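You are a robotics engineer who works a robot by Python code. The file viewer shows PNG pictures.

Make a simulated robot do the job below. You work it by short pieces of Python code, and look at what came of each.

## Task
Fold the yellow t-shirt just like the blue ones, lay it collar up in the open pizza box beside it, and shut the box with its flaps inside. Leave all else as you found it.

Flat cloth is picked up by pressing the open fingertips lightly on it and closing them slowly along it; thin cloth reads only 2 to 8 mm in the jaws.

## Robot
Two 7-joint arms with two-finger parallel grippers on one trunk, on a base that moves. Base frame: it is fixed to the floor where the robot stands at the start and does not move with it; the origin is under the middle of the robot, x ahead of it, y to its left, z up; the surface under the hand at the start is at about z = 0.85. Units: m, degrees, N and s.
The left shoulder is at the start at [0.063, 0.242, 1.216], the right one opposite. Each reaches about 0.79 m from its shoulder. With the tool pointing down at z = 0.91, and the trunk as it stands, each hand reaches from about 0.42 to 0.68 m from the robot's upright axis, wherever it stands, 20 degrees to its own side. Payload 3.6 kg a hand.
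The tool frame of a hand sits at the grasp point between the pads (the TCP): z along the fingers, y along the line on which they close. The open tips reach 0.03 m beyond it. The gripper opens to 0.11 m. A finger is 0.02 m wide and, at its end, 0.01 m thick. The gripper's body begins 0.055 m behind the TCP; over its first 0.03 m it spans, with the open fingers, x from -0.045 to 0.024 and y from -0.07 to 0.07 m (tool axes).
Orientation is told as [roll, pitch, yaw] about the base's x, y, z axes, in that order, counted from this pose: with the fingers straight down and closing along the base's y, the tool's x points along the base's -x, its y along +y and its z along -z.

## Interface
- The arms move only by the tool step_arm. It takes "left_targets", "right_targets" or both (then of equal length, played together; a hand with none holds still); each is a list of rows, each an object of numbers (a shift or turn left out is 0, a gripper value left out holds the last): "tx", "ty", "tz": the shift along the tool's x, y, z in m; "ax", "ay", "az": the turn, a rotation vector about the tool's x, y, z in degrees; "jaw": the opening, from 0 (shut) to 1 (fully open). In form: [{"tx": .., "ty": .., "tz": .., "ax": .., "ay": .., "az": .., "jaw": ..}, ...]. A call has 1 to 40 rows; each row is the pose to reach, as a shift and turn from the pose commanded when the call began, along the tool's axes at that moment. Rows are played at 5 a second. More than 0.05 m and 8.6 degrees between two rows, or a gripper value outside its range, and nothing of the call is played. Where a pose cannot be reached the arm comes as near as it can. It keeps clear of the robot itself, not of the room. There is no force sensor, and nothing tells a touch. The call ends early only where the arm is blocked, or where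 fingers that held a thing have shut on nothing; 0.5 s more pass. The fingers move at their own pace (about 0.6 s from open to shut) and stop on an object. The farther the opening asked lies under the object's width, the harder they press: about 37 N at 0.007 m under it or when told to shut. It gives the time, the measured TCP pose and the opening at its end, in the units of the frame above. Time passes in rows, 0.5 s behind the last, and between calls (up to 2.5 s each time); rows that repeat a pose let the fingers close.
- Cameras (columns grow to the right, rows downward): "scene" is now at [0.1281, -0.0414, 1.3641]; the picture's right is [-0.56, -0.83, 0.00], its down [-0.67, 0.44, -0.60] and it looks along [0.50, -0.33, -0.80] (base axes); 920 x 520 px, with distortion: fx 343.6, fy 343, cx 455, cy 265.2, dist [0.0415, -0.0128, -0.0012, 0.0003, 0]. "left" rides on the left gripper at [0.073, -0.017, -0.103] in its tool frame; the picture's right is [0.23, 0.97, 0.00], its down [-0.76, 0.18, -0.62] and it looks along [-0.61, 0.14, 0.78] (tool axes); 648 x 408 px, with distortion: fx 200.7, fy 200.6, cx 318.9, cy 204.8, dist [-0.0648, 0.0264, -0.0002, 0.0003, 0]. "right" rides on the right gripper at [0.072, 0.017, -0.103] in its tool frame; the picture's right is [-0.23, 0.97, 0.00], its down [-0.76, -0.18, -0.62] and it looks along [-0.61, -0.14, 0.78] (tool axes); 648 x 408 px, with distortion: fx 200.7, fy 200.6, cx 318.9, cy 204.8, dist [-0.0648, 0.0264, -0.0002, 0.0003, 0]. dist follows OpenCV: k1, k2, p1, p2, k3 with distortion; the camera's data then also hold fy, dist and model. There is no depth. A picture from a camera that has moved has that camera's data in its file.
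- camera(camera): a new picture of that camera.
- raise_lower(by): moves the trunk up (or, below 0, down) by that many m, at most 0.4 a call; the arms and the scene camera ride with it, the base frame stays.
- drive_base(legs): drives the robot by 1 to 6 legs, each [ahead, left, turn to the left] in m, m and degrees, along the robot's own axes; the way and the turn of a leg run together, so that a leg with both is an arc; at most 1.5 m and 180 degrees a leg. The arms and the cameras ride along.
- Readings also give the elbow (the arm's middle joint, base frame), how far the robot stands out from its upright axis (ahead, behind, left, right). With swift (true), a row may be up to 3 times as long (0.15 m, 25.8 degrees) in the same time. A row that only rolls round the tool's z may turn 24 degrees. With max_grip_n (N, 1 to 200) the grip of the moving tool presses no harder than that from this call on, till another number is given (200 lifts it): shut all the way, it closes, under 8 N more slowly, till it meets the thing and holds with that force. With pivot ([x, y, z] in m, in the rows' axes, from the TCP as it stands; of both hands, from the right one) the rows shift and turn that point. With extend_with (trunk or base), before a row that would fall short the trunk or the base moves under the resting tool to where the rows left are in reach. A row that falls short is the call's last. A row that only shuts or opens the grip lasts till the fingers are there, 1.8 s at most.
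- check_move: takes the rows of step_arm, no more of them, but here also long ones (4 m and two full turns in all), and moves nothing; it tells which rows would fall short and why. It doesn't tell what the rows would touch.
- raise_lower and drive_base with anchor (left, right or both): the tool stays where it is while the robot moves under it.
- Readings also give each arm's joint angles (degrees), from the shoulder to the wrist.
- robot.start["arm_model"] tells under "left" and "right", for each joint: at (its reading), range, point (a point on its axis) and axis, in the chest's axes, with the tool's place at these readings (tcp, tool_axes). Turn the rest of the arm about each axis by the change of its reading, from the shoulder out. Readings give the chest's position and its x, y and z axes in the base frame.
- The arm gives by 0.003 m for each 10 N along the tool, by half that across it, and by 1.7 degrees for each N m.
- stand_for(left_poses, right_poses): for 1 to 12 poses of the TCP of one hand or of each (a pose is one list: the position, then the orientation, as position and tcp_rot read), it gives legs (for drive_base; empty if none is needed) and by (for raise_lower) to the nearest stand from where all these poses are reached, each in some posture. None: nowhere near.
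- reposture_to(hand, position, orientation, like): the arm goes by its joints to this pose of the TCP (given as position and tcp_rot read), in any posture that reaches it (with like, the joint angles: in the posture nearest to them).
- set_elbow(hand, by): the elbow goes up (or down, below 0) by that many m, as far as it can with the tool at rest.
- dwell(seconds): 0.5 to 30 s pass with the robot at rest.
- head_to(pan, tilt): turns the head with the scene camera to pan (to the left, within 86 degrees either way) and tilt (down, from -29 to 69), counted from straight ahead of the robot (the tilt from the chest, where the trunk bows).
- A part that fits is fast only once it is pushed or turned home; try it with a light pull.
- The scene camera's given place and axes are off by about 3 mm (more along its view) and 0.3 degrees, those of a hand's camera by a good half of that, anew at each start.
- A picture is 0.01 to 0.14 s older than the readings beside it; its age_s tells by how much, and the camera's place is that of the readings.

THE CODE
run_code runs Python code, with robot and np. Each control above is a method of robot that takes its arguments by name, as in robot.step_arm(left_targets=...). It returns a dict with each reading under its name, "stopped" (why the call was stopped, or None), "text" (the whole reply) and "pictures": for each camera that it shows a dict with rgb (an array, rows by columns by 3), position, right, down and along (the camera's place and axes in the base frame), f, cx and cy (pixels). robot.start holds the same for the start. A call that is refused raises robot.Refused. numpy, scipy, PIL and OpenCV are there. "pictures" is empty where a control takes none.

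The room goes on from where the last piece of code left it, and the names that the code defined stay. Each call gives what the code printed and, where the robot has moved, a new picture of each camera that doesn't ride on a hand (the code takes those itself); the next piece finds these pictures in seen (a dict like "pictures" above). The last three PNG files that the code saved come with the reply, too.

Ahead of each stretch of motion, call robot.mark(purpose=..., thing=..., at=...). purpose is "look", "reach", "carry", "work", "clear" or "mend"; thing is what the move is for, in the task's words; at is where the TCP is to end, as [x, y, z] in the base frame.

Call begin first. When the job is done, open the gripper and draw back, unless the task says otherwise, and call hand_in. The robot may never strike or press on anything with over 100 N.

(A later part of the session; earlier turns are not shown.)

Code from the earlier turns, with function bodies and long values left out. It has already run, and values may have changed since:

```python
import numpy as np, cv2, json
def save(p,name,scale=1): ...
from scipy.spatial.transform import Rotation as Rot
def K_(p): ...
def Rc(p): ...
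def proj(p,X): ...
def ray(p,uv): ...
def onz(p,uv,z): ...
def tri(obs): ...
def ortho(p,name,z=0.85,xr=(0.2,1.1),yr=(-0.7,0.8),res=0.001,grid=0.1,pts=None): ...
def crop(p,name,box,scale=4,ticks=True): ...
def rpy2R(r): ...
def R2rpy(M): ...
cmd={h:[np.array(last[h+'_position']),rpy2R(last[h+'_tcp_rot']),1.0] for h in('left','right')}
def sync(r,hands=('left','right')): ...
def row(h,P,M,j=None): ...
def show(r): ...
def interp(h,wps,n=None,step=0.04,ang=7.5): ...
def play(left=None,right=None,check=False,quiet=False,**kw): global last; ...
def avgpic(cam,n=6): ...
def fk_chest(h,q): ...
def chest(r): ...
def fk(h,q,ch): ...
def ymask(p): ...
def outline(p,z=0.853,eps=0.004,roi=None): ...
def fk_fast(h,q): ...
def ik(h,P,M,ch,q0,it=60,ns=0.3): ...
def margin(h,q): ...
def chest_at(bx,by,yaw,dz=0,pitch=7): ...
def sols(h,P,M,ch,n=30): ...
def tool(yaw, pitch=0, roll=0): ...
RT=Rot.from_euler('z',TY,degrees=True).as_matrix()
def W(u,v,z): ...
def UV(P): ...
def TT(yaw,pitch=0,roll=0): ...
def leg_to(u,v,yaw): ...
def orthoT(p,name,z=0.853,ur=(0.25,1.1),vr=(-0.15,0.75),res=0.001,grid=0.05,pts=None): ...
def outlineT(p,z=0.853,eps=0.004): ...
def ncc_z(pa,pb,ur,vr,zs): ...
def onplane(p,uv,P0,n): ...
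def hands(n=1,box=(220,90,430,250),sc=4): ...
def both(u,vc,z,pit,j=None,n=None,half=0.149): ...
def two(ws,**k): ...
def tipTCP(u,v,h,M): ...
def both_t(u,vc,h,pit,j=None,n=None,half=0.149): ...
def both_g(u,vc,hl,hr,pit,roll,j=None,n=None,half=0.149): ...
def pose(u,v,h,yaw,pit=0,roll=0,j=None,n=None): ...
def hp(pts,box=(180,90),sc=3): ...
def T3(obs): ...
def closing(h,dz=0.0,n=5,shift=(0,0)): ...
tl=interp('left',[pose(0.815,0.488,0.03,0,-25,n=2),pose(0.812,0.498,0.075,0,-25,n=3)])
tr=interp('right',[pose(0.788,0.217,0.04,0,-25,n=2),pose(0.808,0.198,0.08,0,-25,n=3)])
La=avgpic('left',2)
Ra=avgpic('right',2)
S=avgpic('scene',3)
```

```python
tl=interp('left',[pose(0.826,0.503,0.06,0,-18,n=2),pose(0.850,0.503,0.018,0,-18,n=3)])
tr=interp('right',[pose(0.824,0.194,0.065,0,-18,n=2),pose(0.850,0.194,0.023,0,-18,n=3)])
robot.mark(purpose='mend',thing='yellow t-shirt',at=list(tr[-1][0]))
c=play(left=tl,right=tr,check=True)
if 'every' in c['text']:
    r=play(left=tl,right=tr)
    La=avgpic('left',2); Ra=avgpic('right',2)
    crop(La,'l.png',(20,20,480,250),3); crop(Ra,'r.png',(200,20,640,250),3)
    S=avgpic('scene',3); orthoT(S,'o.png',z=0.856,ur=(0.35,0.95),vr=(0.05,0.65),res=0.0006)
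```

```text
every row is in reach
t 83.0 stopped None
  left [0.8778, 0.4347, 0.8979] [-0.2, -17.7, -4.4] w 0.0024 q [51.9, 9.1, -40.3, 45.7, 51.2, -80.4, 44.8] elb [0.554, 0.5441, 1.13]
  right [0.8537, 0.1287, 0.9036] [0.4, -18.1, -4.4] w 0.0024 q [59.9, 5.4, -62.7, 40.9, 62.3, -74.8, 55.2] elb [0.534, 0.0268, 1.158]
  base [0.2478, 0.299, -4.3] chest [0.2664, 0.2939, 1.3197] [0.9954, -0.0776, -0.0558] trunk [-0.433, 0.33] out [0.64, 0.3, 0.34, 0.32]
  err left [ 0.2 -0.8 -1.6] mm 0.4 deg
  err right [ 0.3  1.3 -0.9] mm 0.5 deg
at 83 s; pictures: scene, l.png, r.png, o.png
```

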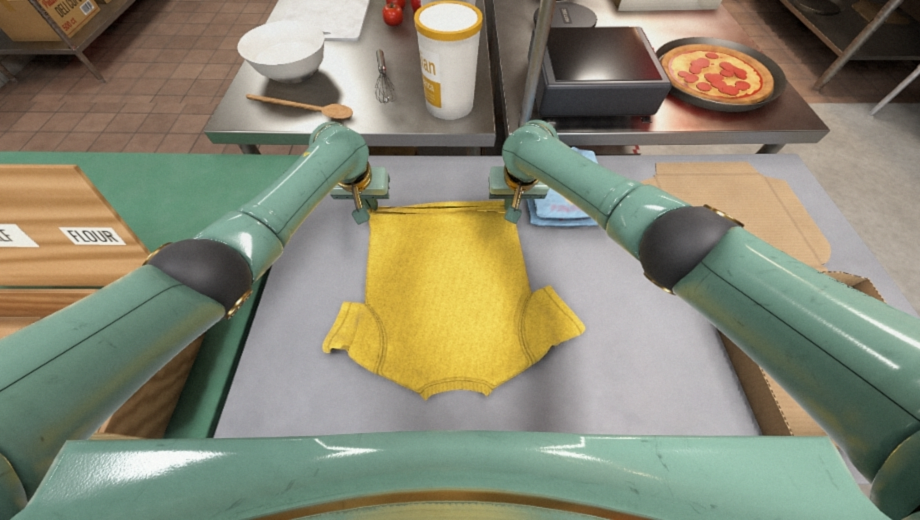

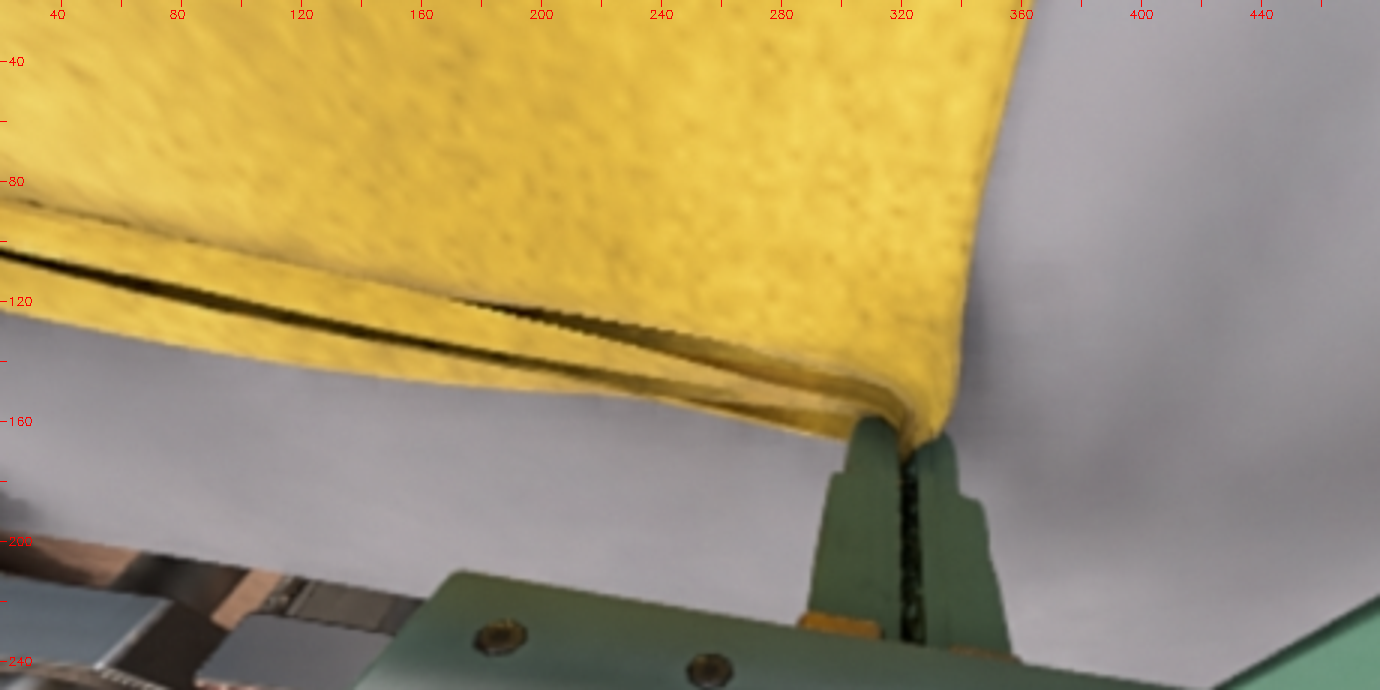

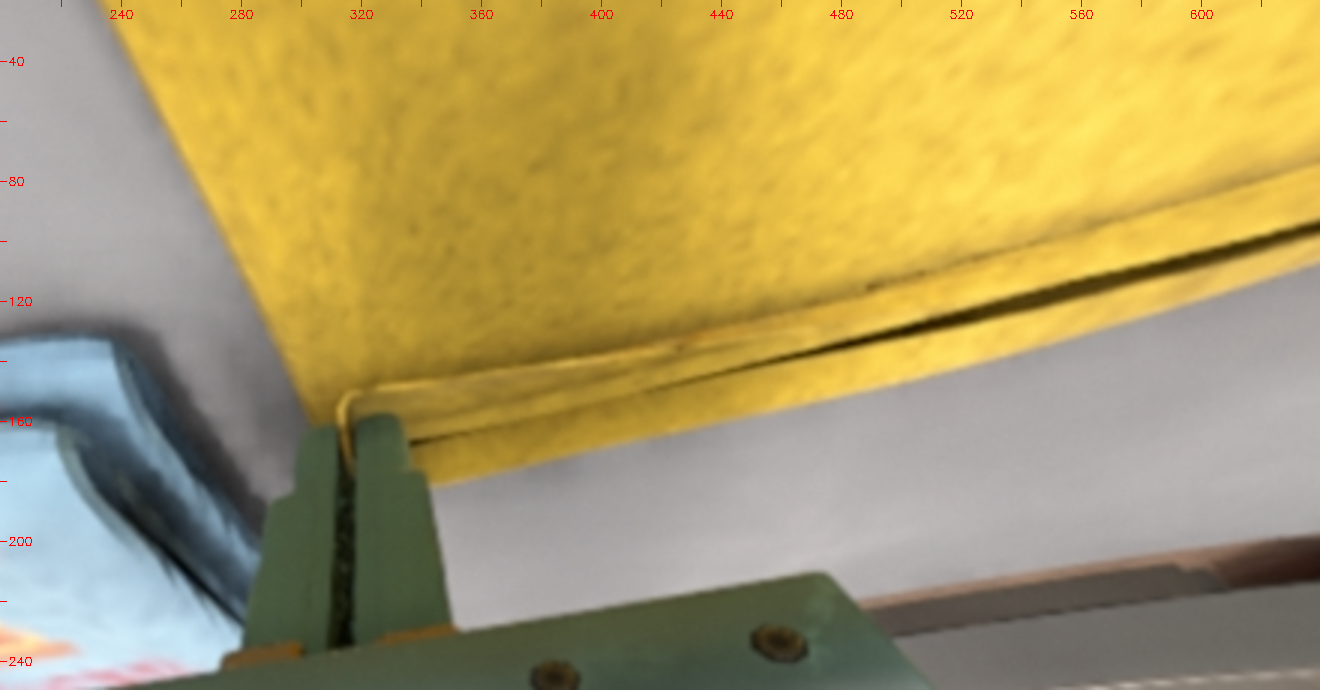

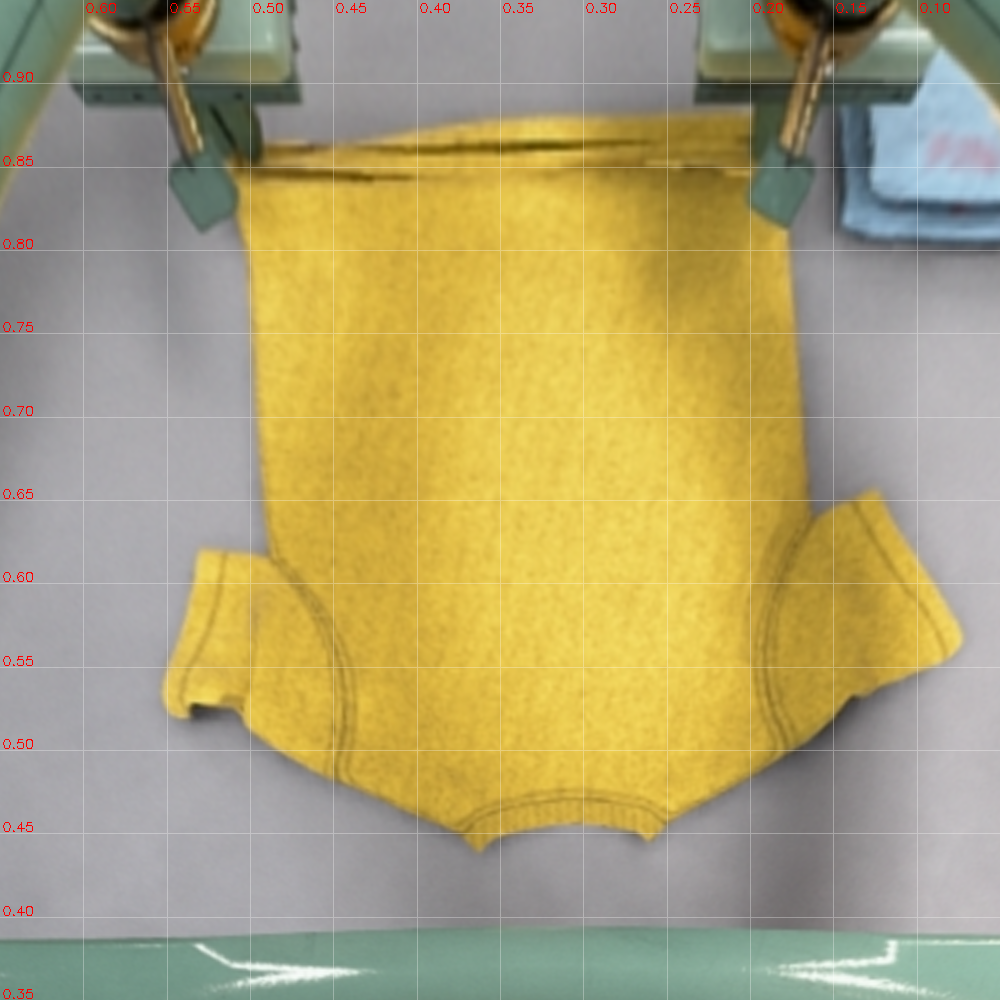

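```python
tl=interp('left',[pose(0.851,0.502,0.019,0,-18,j=0.15,n=1),pose(0.858,0.502,0.022,0,-20,j=0.3,n=1),pose(0.86,0.502,0.05,0,-22,n=2)])
tr=interp('right',[pose(0.851,0.195,0.024,0,-18,j=0.15,n=1),pose(0.860,0.197,0.026,0,-20,j=0.3,n=1),pose(0.862,0.2,0.055,0,-22,n=2)])
robot.mark(purpose='clear',thing='yellow t-shirt',at=list(tr[-1][0]))
r=play(left=tl,right=tr)
La=avgpic('left',2); Ra=avgpic('right',2)
crop(La,'l.png',(20,20,480,250),3); crop(Ra,'r.png',(200,20,640,250),3)
S=avgpic('scene',3); orthoT(S,'o.png',z=0.856,ur=(0.35,0.95),vr=(0.05,0.65),res=0.0006)
```

```text
t 84.5 stopped None
  left [0.8863, 0.4336, 0.9296] [-0.1, -21.8, -4.5] w 0.0327 q [51.1, 11.2, -39.5, 53.7, 50.3, -83.3, 48.2] elb [0.5519, 0.5569, 1.1279]
  right [0.8648, 0.1323, 0.9348] [-0.1, -21.9, -4.8] w 0.033 q [60.8, 7.3, -62.4, 47.4, 60.0, -77.5, 60.3] elb [0.536, 0.0159, 1.1631]
  base [0.2478, 0.299, -4.3] chest [0.2659, 0.2938, 1.3197] [0.9954, -0.0776, -0.0554] trunk [-0.433, 0.33] out [0.65, 0.3, 0.36, 0.34]
  err left [ 0.8 -0.3 -1.2] mm 0.2 deg
  err right [ 1.  -0.3 -1. ] mm 0.4 deg
at 85 s; pictures: scene, l.png, r.png, o.png
```

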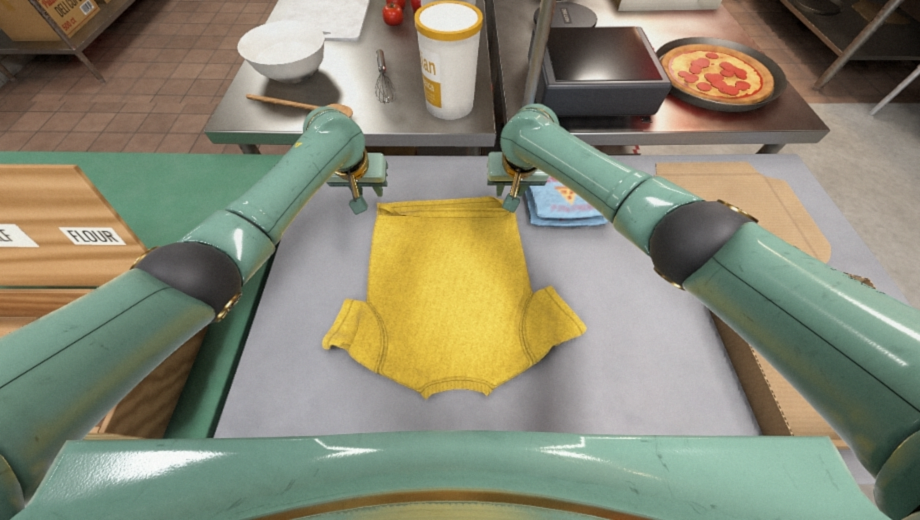

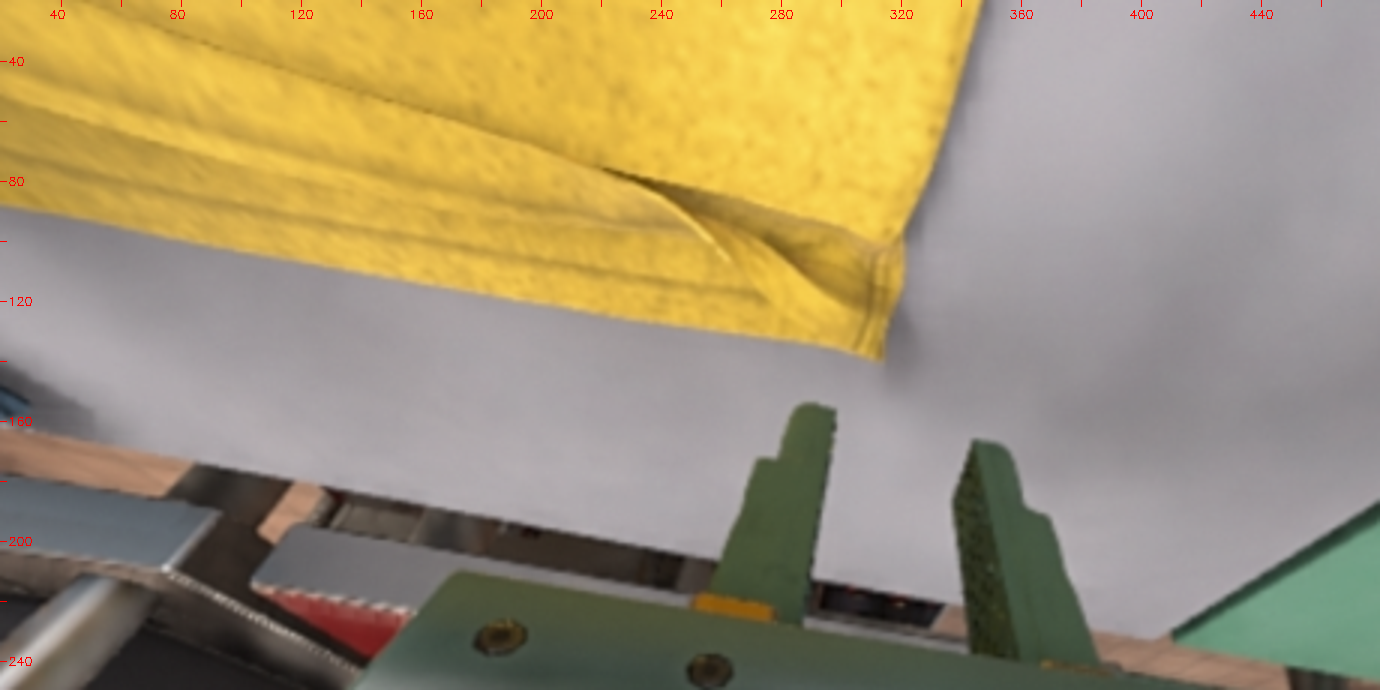

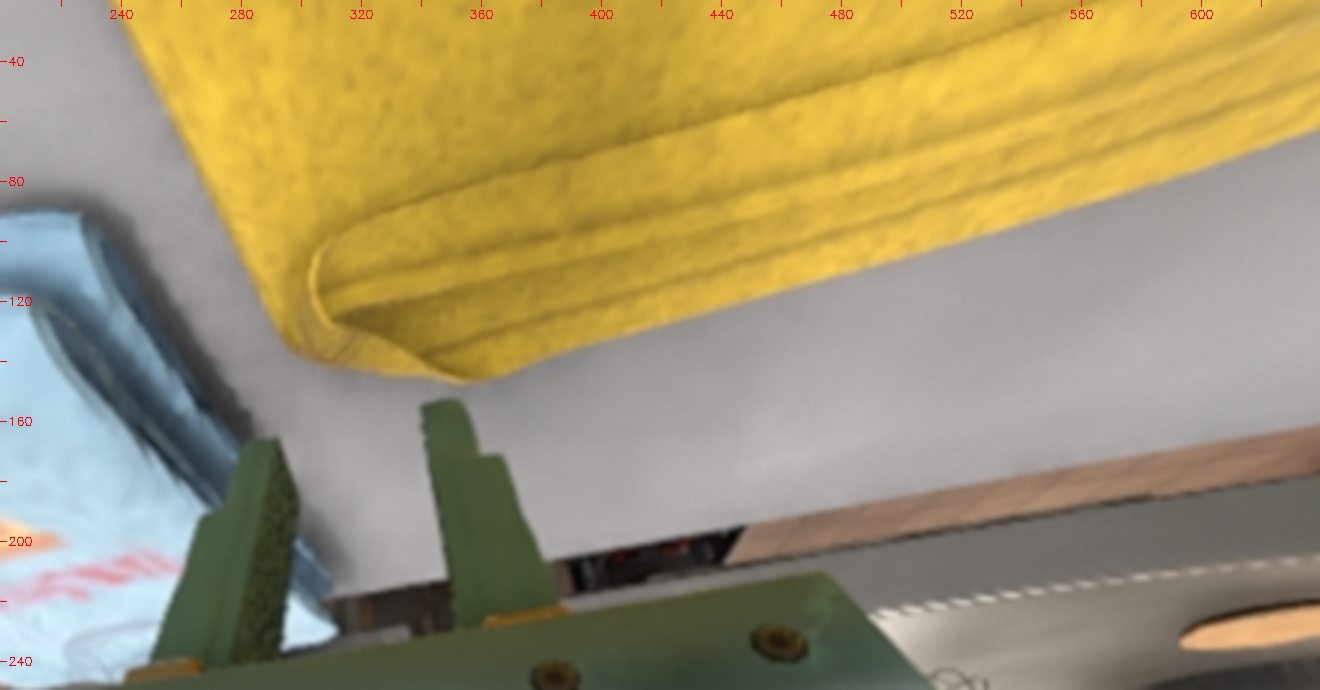

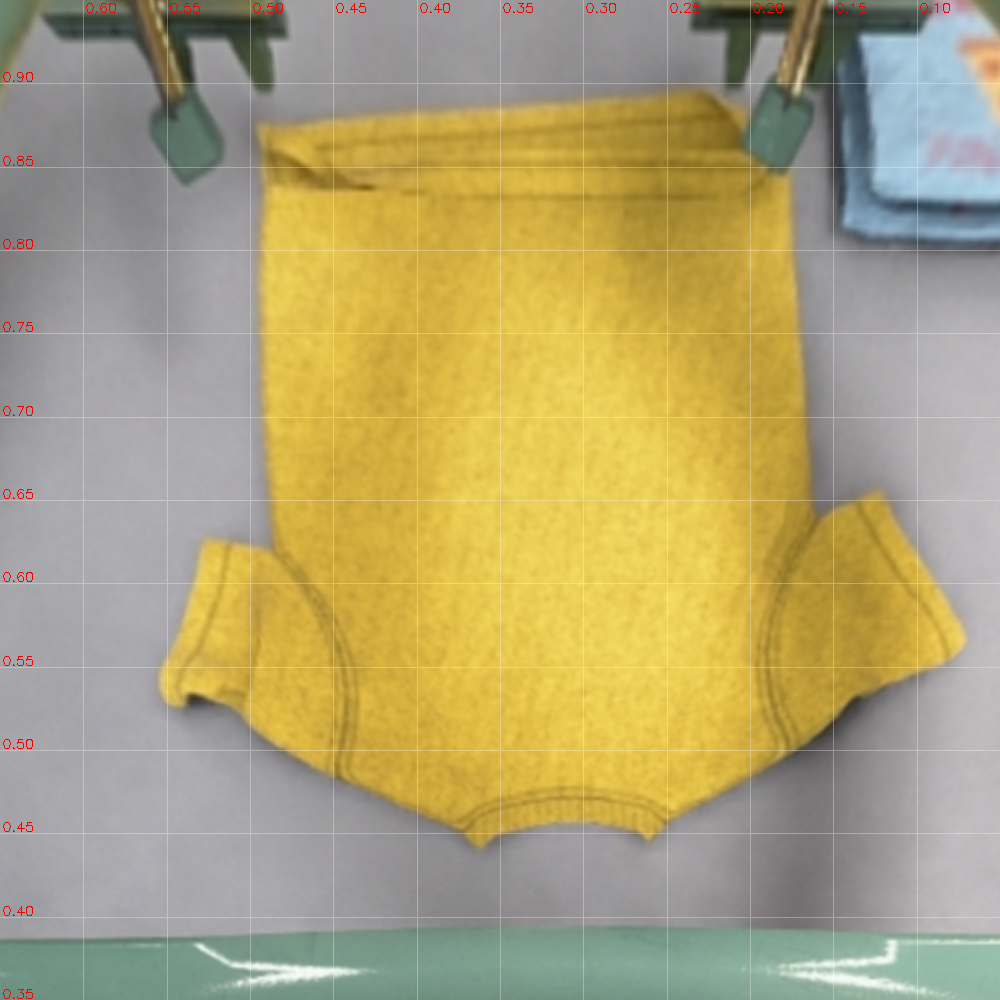

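```python
Sb=S
print(outlineT(S,0.855,0.003).round(3).tolist())
crop(S,'c.png',(310,285,400,375),10)
for pit in (-25,-35,-45):
  for vv in (0.535,0.55):
    tl=interp('left',[pose(0.855,0.478,0.004,0,-25,j=0.2,n=1)])
    tr=interp('right',[pose(0.62,0.3,0.06,0,-25,n=6),pose(0.555,vv,0.03,0,pit,n=6),pose(0.555,vv,0.008,0,pit,n=1)])
    print(pit,vv,end=' '); c=play(left=tl,right=tr,check=True)
```

```text
[[0.886, 0.205], [0.89, 0.218], [0.879, 0.212], [0.881, 0.23], [0.885, 0.222], [0.896, 0.228], [0.873, 0.495], [0.841, 0.491], [0.713, 0.493], [0.623, 0.487], [0.624, 0.528], [0.586, 0.537], [0.545, 0.554], [0.53, 0.55], [0.528, 0.541], [0.535, 0.534], [0.527, 0.511], [0.494, 0.47], [0.457, 0.384], [0.443, 0.365], [0.458, 0.314], [0.457, 0.289], [0.448, 0.258], [0.461, 0.244], [0.504, 0.168], [0.533, 0.138], [0.559, 0.076], [0.571, 0.072], [0.654, 0.121], [0.64, 0.161], [0.843, 0.176], [0.863, 0.216], [0.876, 0.212], [0.874, 0.204], [0.878, 0.202]]
-25 0.535 right hand would fall short: row 11, 12, 13 (row 11: the arm would meet the robot's body; short by 0.027 m and 0.0 degrees; no clear posture reaches the last pose from here; it does with the base 0.0 m ahead and 0.1 to the left; it does with the tool turned by [21.0, 20.0, 9.0] degrees about the base axes; with extend_with the robot looks for a place from which the rows are in reach)
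-25 0.55 right hand would fall short: row 11, 12, 13 (row 11: the arm would meet the robot's body; short by 0.043 m and 0.0 degrees; no clear posture reaches the last pose from here; it does with the base 0.0 m ahead and 0.1 to the left; it does with the tool turned by [21.0, 20.0, 9.0] degrees about the base axes; with extend_with the robot looks for a place from which the rows are in reach)
-35 0.535 right hand would fall short: row 12, 13 (row 12: the arm would meet the robot's body; short by 0.041 m and 2.0 degrees; no clear posture reaches the last pose from here; it does with the base 0.0 m ahead and 0.1 to the left; it does with the tool turned by [19.0, 20.0, 12.0] degrees about the base axes; with extend_with the robot looks for a place from which the rows are in reach)
-35 0.55 right hand would fall short: row 11, 12, 13 (row 11: the arm would meet the robot's body; short by 0.011 m and 0.0 degrees; no clear posture reaches the last pose from here; it does with the base 0.0 m ahead and 0.1 to the left; it does with the tool turned by [24.0, -2.0, 17.0] degrees about the base axes; with extend_with the robot looks for a place from which the rows are in reach)
-45 0.535 right hand would fall short: row 11, 12, 13 (row 11: the arm would meet the robot's body; short by 0.01 m and 1.0 degrees; no clear posture reaches the last pose from here; it does with the base 0.0 m ahead and 0.1 to the left; it does with the tool turned by [17.0, 20.0, 15.0] degrees about the base axes; with extend_with the robot looks for a place from which the rows are in reach)
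-45 0.55 right hand would fall short: row 11, 12, 13 (row 11: the arm would meet the robot's body; short by 0.022 m and 2.0 degrees; no clear posture reaches the last pose from here; it does with the base 0.0 m ahead and 0.2 to the left; with extend_with the robot looks for a place from which the rows are in reach)
at 85 s; pictures: scene, c.png
```

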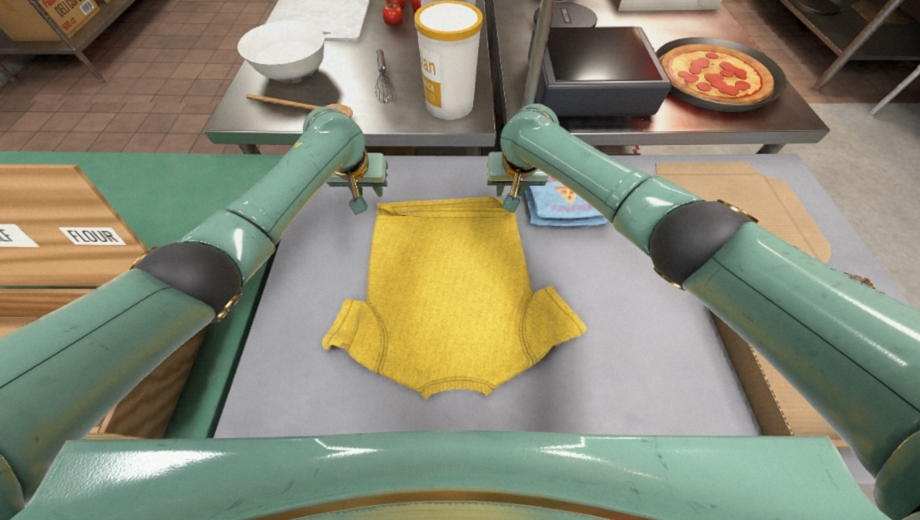

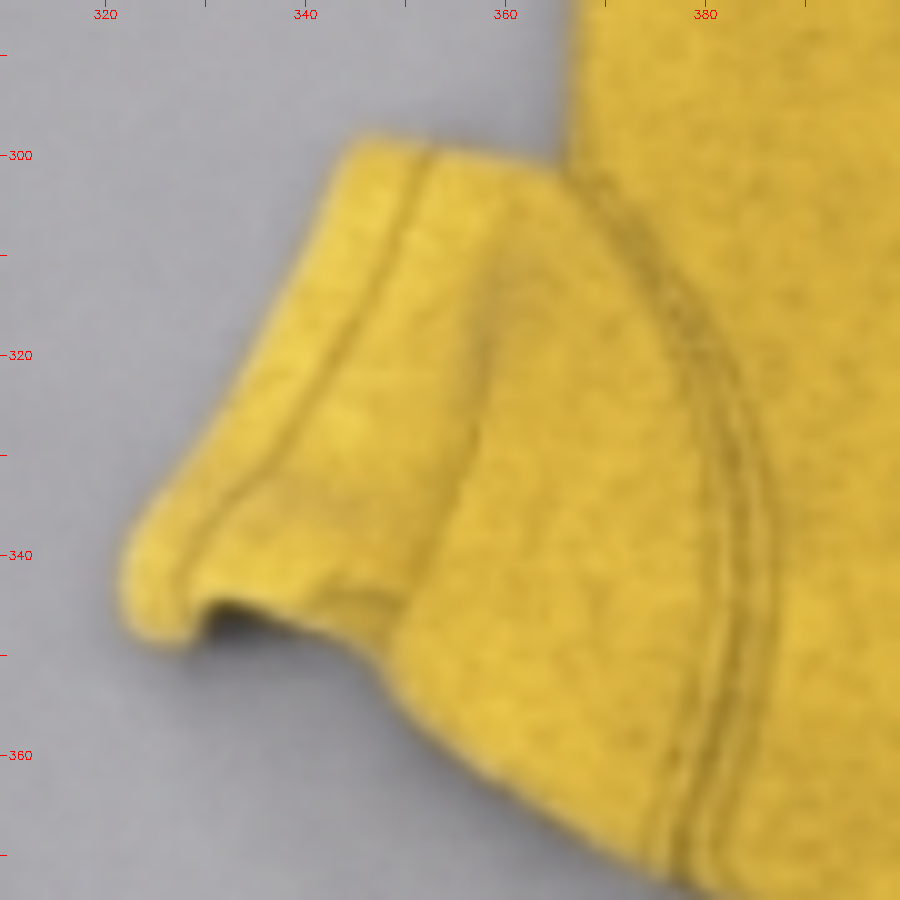

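```python
def lean(az,tilt,spin=0):
    # fingers lean by tilt toward azimuth az (table axes); closing axis level and across az when spin=0
    return RT@Rot.from_euler('z',az,degrees=True).as_matrix()@tool(spin,-tilt)
def pl(u,v,h,az,tilt,j=None,n=None,spin=0):
    M=lean(az,tilt,spin); a=(tipTCP(u,v,h,M),M,j)
    return a+(n,) if n else a
O=np.array([0.445,0.313]); ang=np.radians(3.0); ea=np.array([np.cos(ang),np.sin(ang)]); es=np.array([-np.sin(ang),np.cos(ang)])
def SH(a,s): return O+a*ea+s*es
def arc(a,s0,s1,H,n,h0=0.008,h1=0.012):
    out=[]
    for i in range(1,n+1):
        t=np.pi*i/n; s=(s0+s1)/2+(s0-s1)/2*np.cos(t); h=h0+(h1-h0)*i/n+H*np.sin(t)
        out.append((*SH(a,s),h))
    return out
for az in (60,75,90):
  for tilt in (35,45):
    n=12
    tl=interp('left',[pose(*SH(0.415,0.15),0.004,3,-25,j=0.2,n=12)]+[pose(u,v,h,3,-25-10*(i+1)/n,n=1) for i,(u,v,h) in enumerate(arc(0.415,0.15,0.04,0.04,n))])
    tr=interp('right',[pl(0.64,0.33,0.06,az*0.6,30,n=6),pl(*SH(0.11,0.225),0.03,az,tilt,n=5),pl(*SH(0.11,0.228),0.008,az,tilt,n=1)]+[pl(u,v,h,az,tilt+10*(i+1)/n,n=1) for i,(u,v,h) in enumerate(arc(0.11,0.228,-0.06,0.12,n))])
    print(az,tilt,end=' '); c=play(left=tl,right=tr,check=True)
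```

```text
60 35 every row is in reach
60 45 every row is in reach
75 35 every row is in reach
75 45 every row is in reach
90 35 every row is in reach
90 45 every row is in reach
at 85 s; pictures: scene
```

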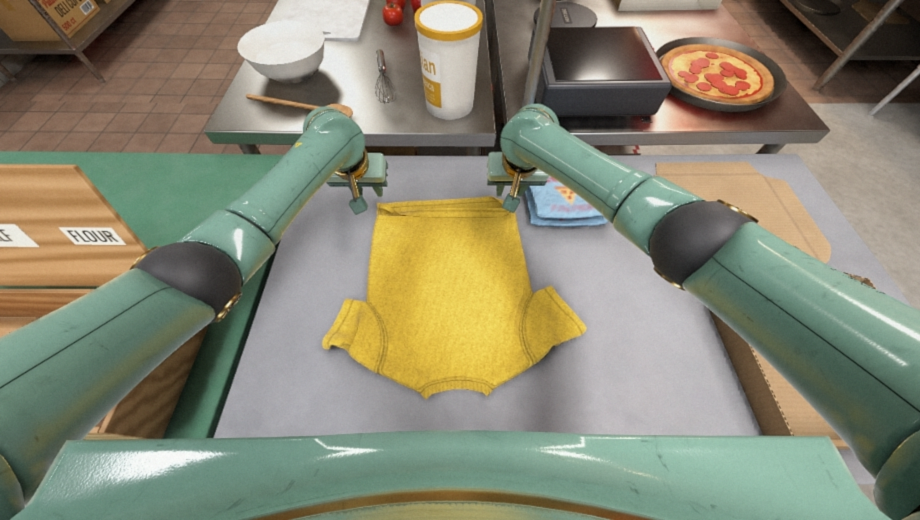

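```python
tl=interp('left',[pose(0.858,0.479,0.028,3,-25,j=0.2,n=3)])
tr=interp('right',[pl(0.66,0.32,0.065,40,28,n=7),pl(0.545,0.525,0.04,75,32,j=0.27,n=6)])
robot.mark(purpose='reach',thing='yellow t-shirt',at=list(tr[-1][0]))
c=play(left=tl,right=tr,check=True)
if 'every' in c['text']:
    r=play(left=tl,right=tr)
    La=avgpic('left',2); Ra=avgpic('right',3)
    crop(Ra,'r.png',(170,40,470,250),4)
    orthoT(Ra,'o.png',z=0.859,ur=(0.47,0.65),vr=(0.44,0.62),res=0.0002,grid=0.02)
    orthoT(La,'o2.png',z=0.854,ur=(0.78,0.90),vr=(0.40,0.54),res=0.0002,grid=0.02)
```

```text
every row is in reach
t 87.6 stopped None
  left [0.8809, 0.411, 0.9074] [-1.5, -24.8, -1.1] w 0.0216 q [49.4, 9.7, -42.9, 52.9, 45.2, -76.3, 53.1] elb [0.5451, 0.5468, 1.119]
  right [0.5794, 0.4657, 0.9181] [0.1, -31.8, 70.6] w 0.03 q [46.7, -4.7, -86.5, 83.2, 56.0, -70.2, 32.0] elb [0.484, 0.089, 1.097]
  base [0.2478, 0.299, -4.3] chest [0.2657, 0.2938, 1.3198] [0.9955, -0.0776, -0.0552] trunk [-0.433, 0.33] out [0.65, 0.3, 0.35, 0.3]
  err left [ 0.6 -0.2 -0.8] mm 0.2 deg
  err right [ 0.2  0.1 -0.3] mm 0.3 deg
at 88 s; pictures: scene, r.png, o.png, o2.png
```

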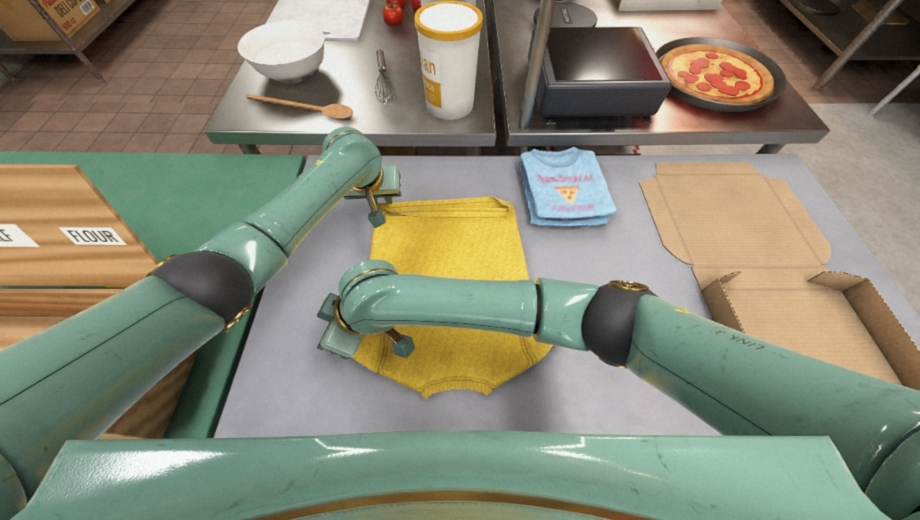

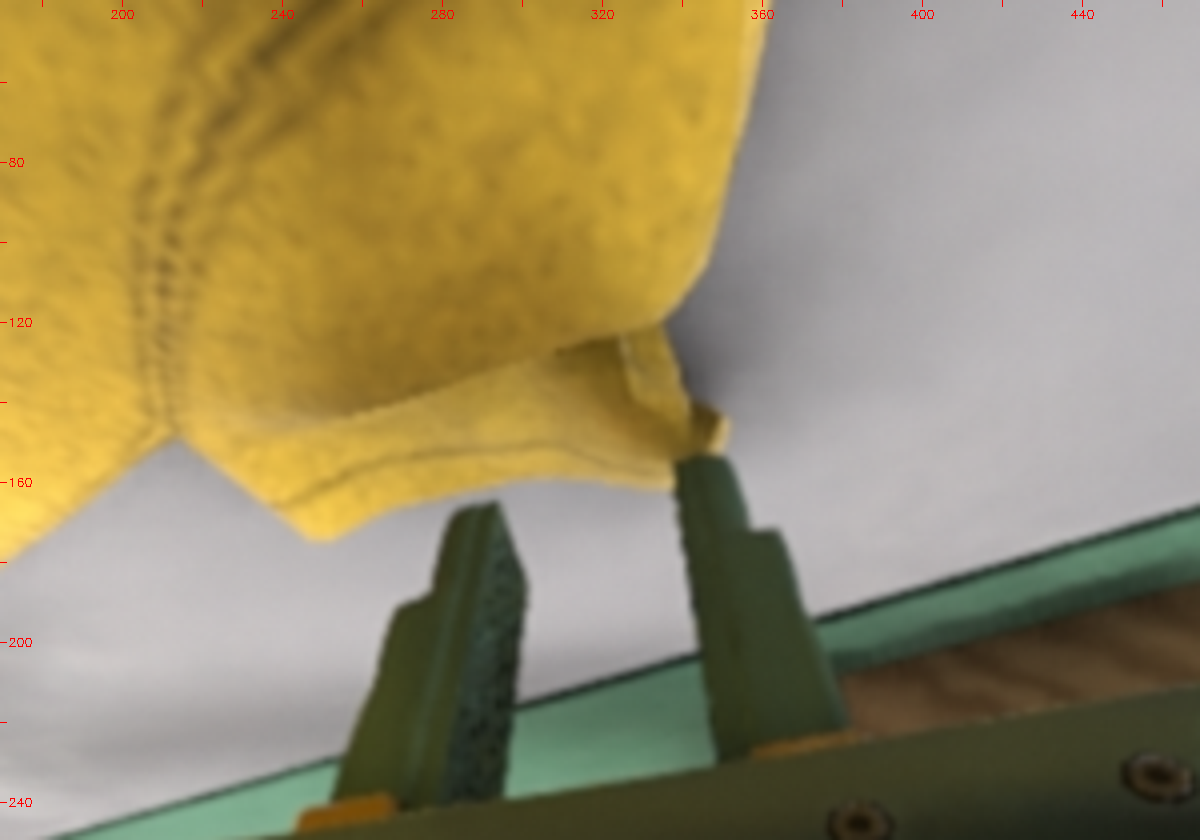

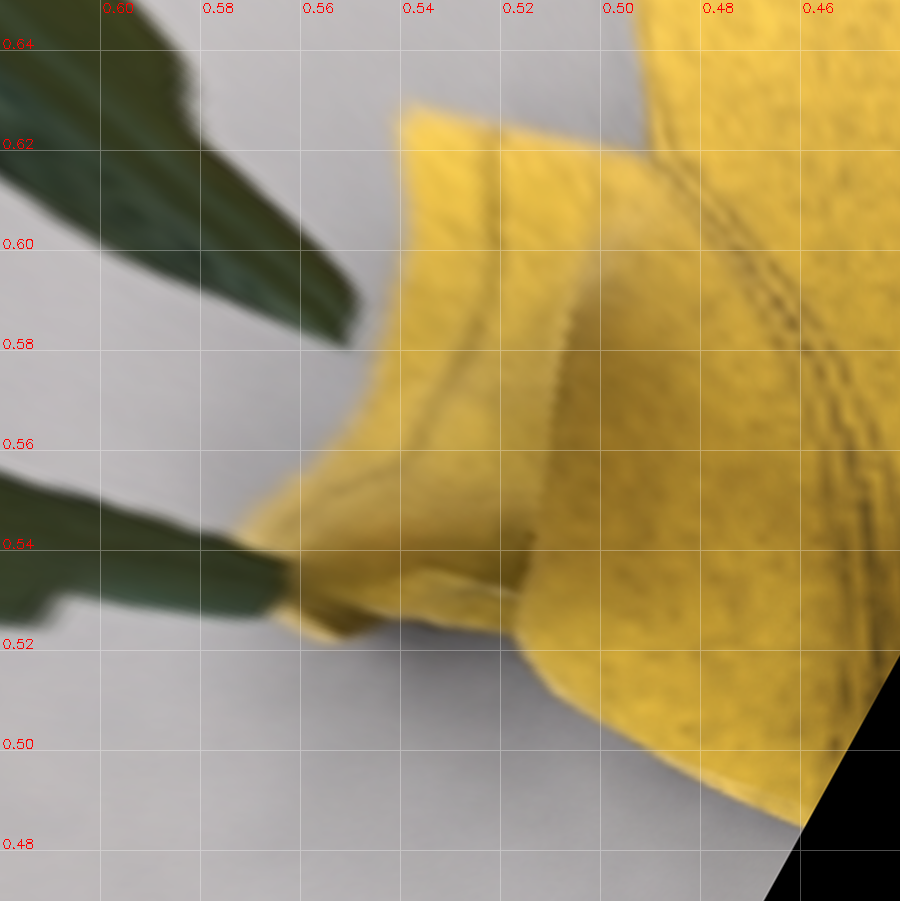

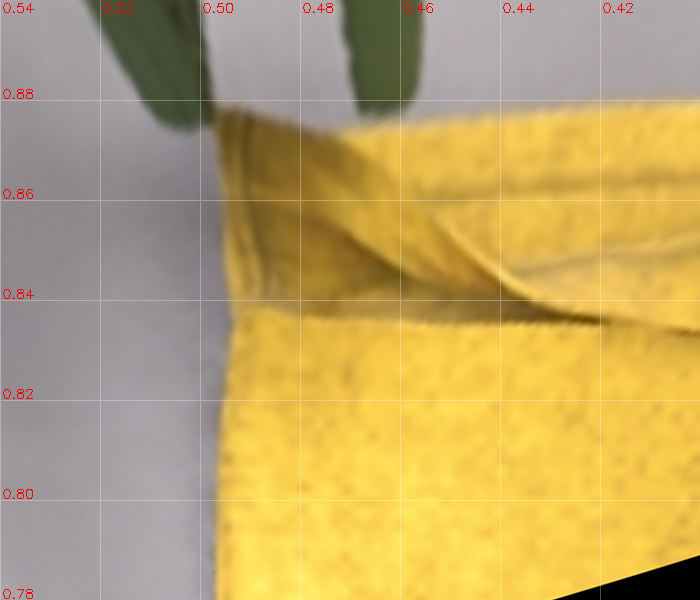

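```python
tl=interp('left',[pose(0.860,0.479,0.012,3,-25,n=2),pose(0.861,0.479,0.0028,3,-25,n=2)])
tr=interp('right',[pl(0.549,0.546,0.024,72,32,n=2),pl(0.551,0.549,0.007,72,32,n=2)])
robot.mark(purpose='reach',thing='yellow t-shirt',at=list(tr[-1][0]))
r=play(left=tl,right=tr)
La,Ra=hands(1,box=(230,100,410,230),sc=5)
```

```text
t 88.9 stopped None
  left [0.8834, 0.4097, 0.8847] [-1.3, -25.1, -1.3] w 0.0216 q [50.3, 7.4, -44.1, 45.1, 42.9, -69.1, 49.6] elb [0.547, 0.5339, 1.122]
  right [0.586, 0.4894, 0.8904] [0.0, -32.4, 67.7] w 0.03 q [44.3, -10.3, -87.1, 72.0, 50.9, -63.6, 30.4] elb [0.4721, 0.12, 1.0931]
  base [0.2478, 0.2989, -4.3] chest [0.2642, 0.293, 1.32] [0.9955, -0.0776, -0.0539] trunk [-0.433, 0.33] out [0.65, 0.3, 0.34, 0.3]
  err left [ 0.1 -1.3  1.7] mm 0.2 deg
  err right [-0.3  0.   5. ] mm 0.4 deg
at 89 s; pictures: scene, h.png
```

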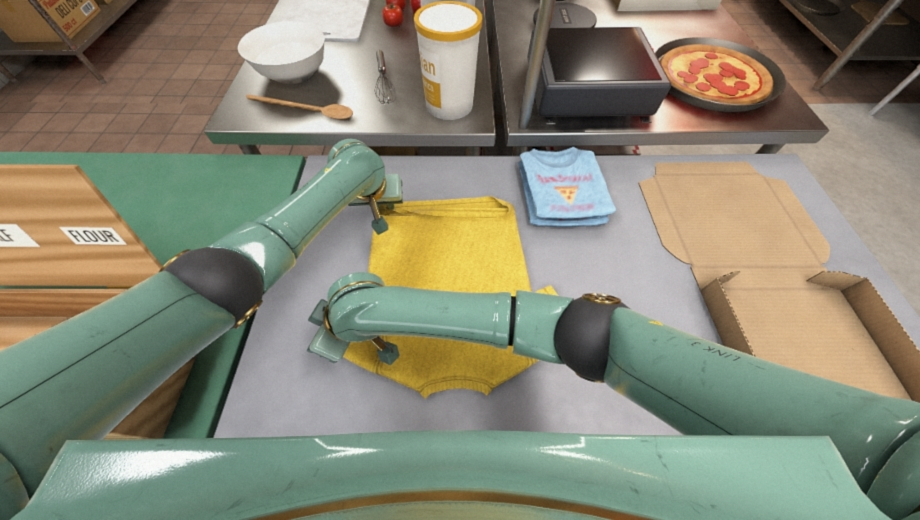

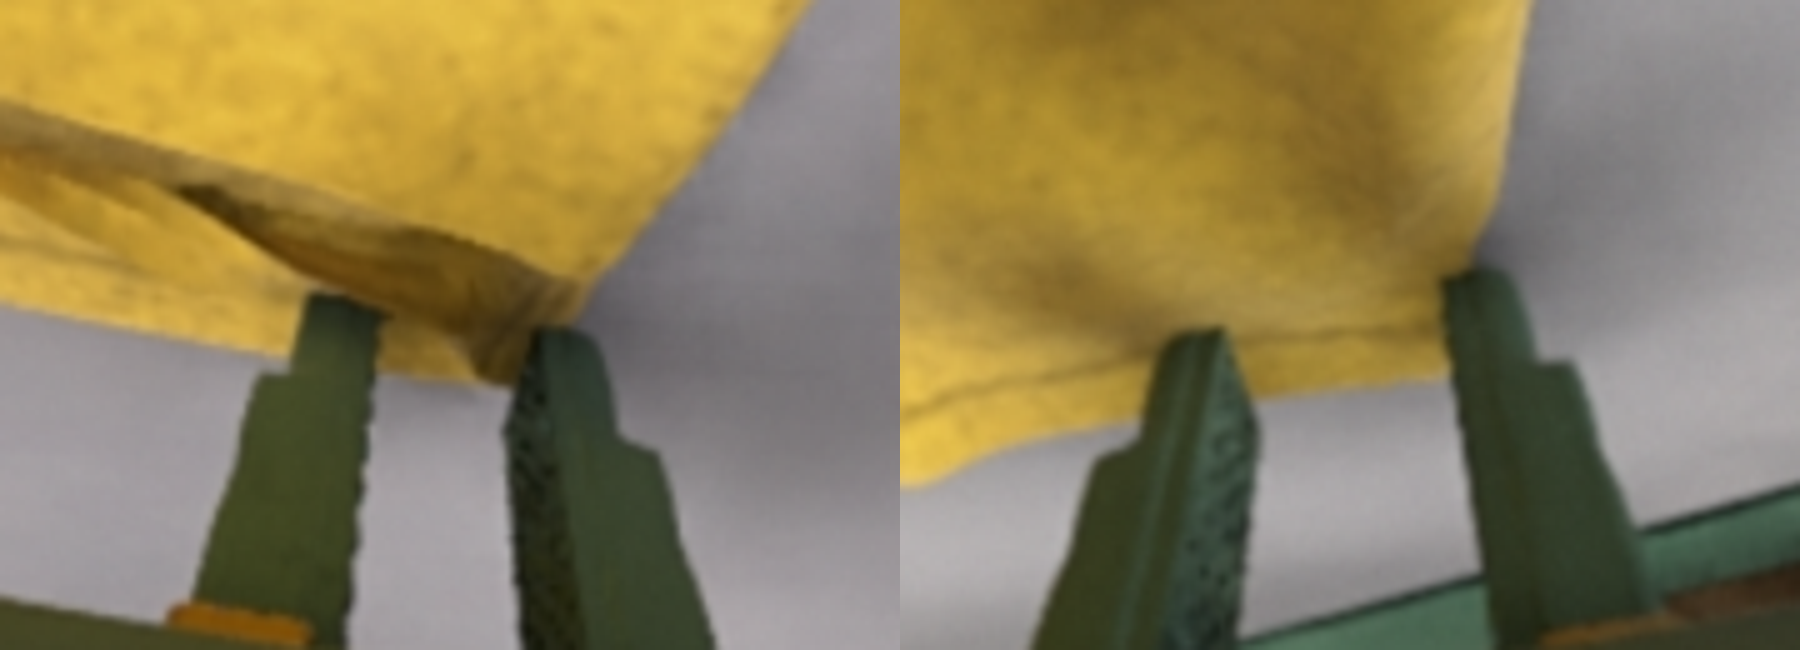

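```python
def hp(pts,box,sc,off=0): return (np.array(pts,float)-[off,0])/sc+np.array(box)-0.5
for z in (0.859,):
    print('cuff',UV(onz(Ra,hp([(905,487),(1130,425),(1270,398),(1440,378)],(230,100),5,900),z)).round(4).tolist())
    print('stitch',UV(onz(Ra,hp([(1130,358),(1270,335),(1430,325)],(230,100),5,900),z)).round(4).tolist())
    print('tips',UV(onz(Ra,hp([(1222,326),(1447,278)],(230,100),5,900),z)).round(4).tolist())
    print('top edge',UV(onz(Ra,hp([(1495,215),(1530,5)],(230,100),5,900),z)).round(4).tolist())
orthoT(Ra,'o.png',z=0.859,ur=(0.47,0.65),vr=(0.44,0.62),res=0.0002,grid=0.02)
```

```text
cuff [[0.6413, 0.5428, 0.859], [0.5944, 0.5519, 0.859], [0.5708, 0.5602, 0.859], [0.545, 0.5739, 0.859]]
stitch [[0.5796, 0.5344, 0.859], [0.5596, 0.543, 0.859], [0.5391, 0.5568, 0.859]]
tips [[0.5636, 0.5362, 0.859], [0.5317, 0.5466, 0.859]]
top edge [[0.5207, 0.5371, 0.859], [0.5053, 0.5071, 0.859]]
at 89 s; pictures: o.png
```

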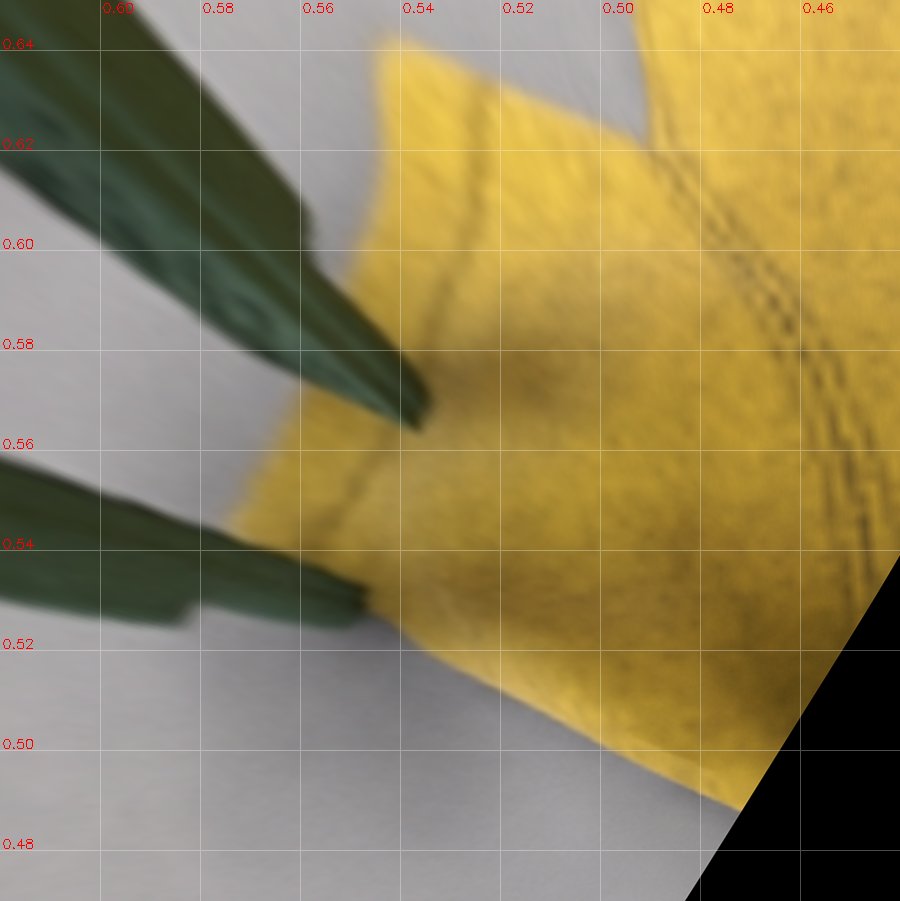

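```python
tr=interp('right',[pl(0.553,0.551,0.019,71,32,n=1),pl(0.563,0.563,0.018,65,32,n=1),pl(0.563,0.563,0.0095,65,32,n=2)])
robot.mark(purpose='reach',thing='yellow t-shirt',at=list(tr[-1][0]))
c=play(right=tr,check=True)
if 'every' in c['text']:
    r=play(right=tr)
    r=play(left=closing('left',0.0005,4,shift=(0,-0.006)),right=closing('right',0,4))
    La,Ra=hands(1,box=(230,100,410,230),sc=5)
```

```text
every row is in reach
t 89.8 stopped None
  left [0.8836, 0.4097, 0.8847] [-1.3, -25.1, -1.3] w 0.0216 q [50.3, 7.4, -44.1, 45.2, 43.0, -69.2, 49.6] elb [0.5482, 0.5339, 1.1224]
  right [0.5974, 0.5039, 0.8907] [0.1, -32.3, 60.4] w 0.03 q [43.2, -14.4, -85.6, 66.8, 46.0, -64.6, 37.5] elb [0.465, 0.142, 1.0951]
  base [0.2478, 0.299, -4.3] chest [0.2645, 0.2932, 1.3199] [0.9955, -0.0776, -0.0541] trunk [-0.433, 0.33] out [0.65, 0.3, 0.34, 0.31]
  err right [-0.2  0.6  2.8] mm 0.3 deg
t 91.0 stopped None
  left [0.8833, 0.4042, 0.8848] [-1.6, -25.2, -1.3] w 0.0021 q [50.3, 7.0, -44.1, 45.2, 42.8, -69.3, 49.9] elb [0.5479, 0.5321, 1.1209]
  right [0.5969, 0.5041, 0.8907] [0.1, -32.3, 60.4] w 0.0036 q [44.0, -14.3, -86.7, 67.3, 46.5, -64.4, 38.6] elb [0.4681, 0.1409, 1.0959]
  base [0.2477, 0.299, -4.3] chest [0.2648, 0.2934, 1.3188] [0.9955, -0.0775, -0.0548] trunk [-0.433, 0.33] out [0.65, 0.3, 0.33, 0.31]
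  err left [ 0.5 -0.8  1.1] mm 0.4 deg
  err right [-0.7  0.8  2.6] mm 0.3 deg
at 91 s; pictures: scene, h.png
```

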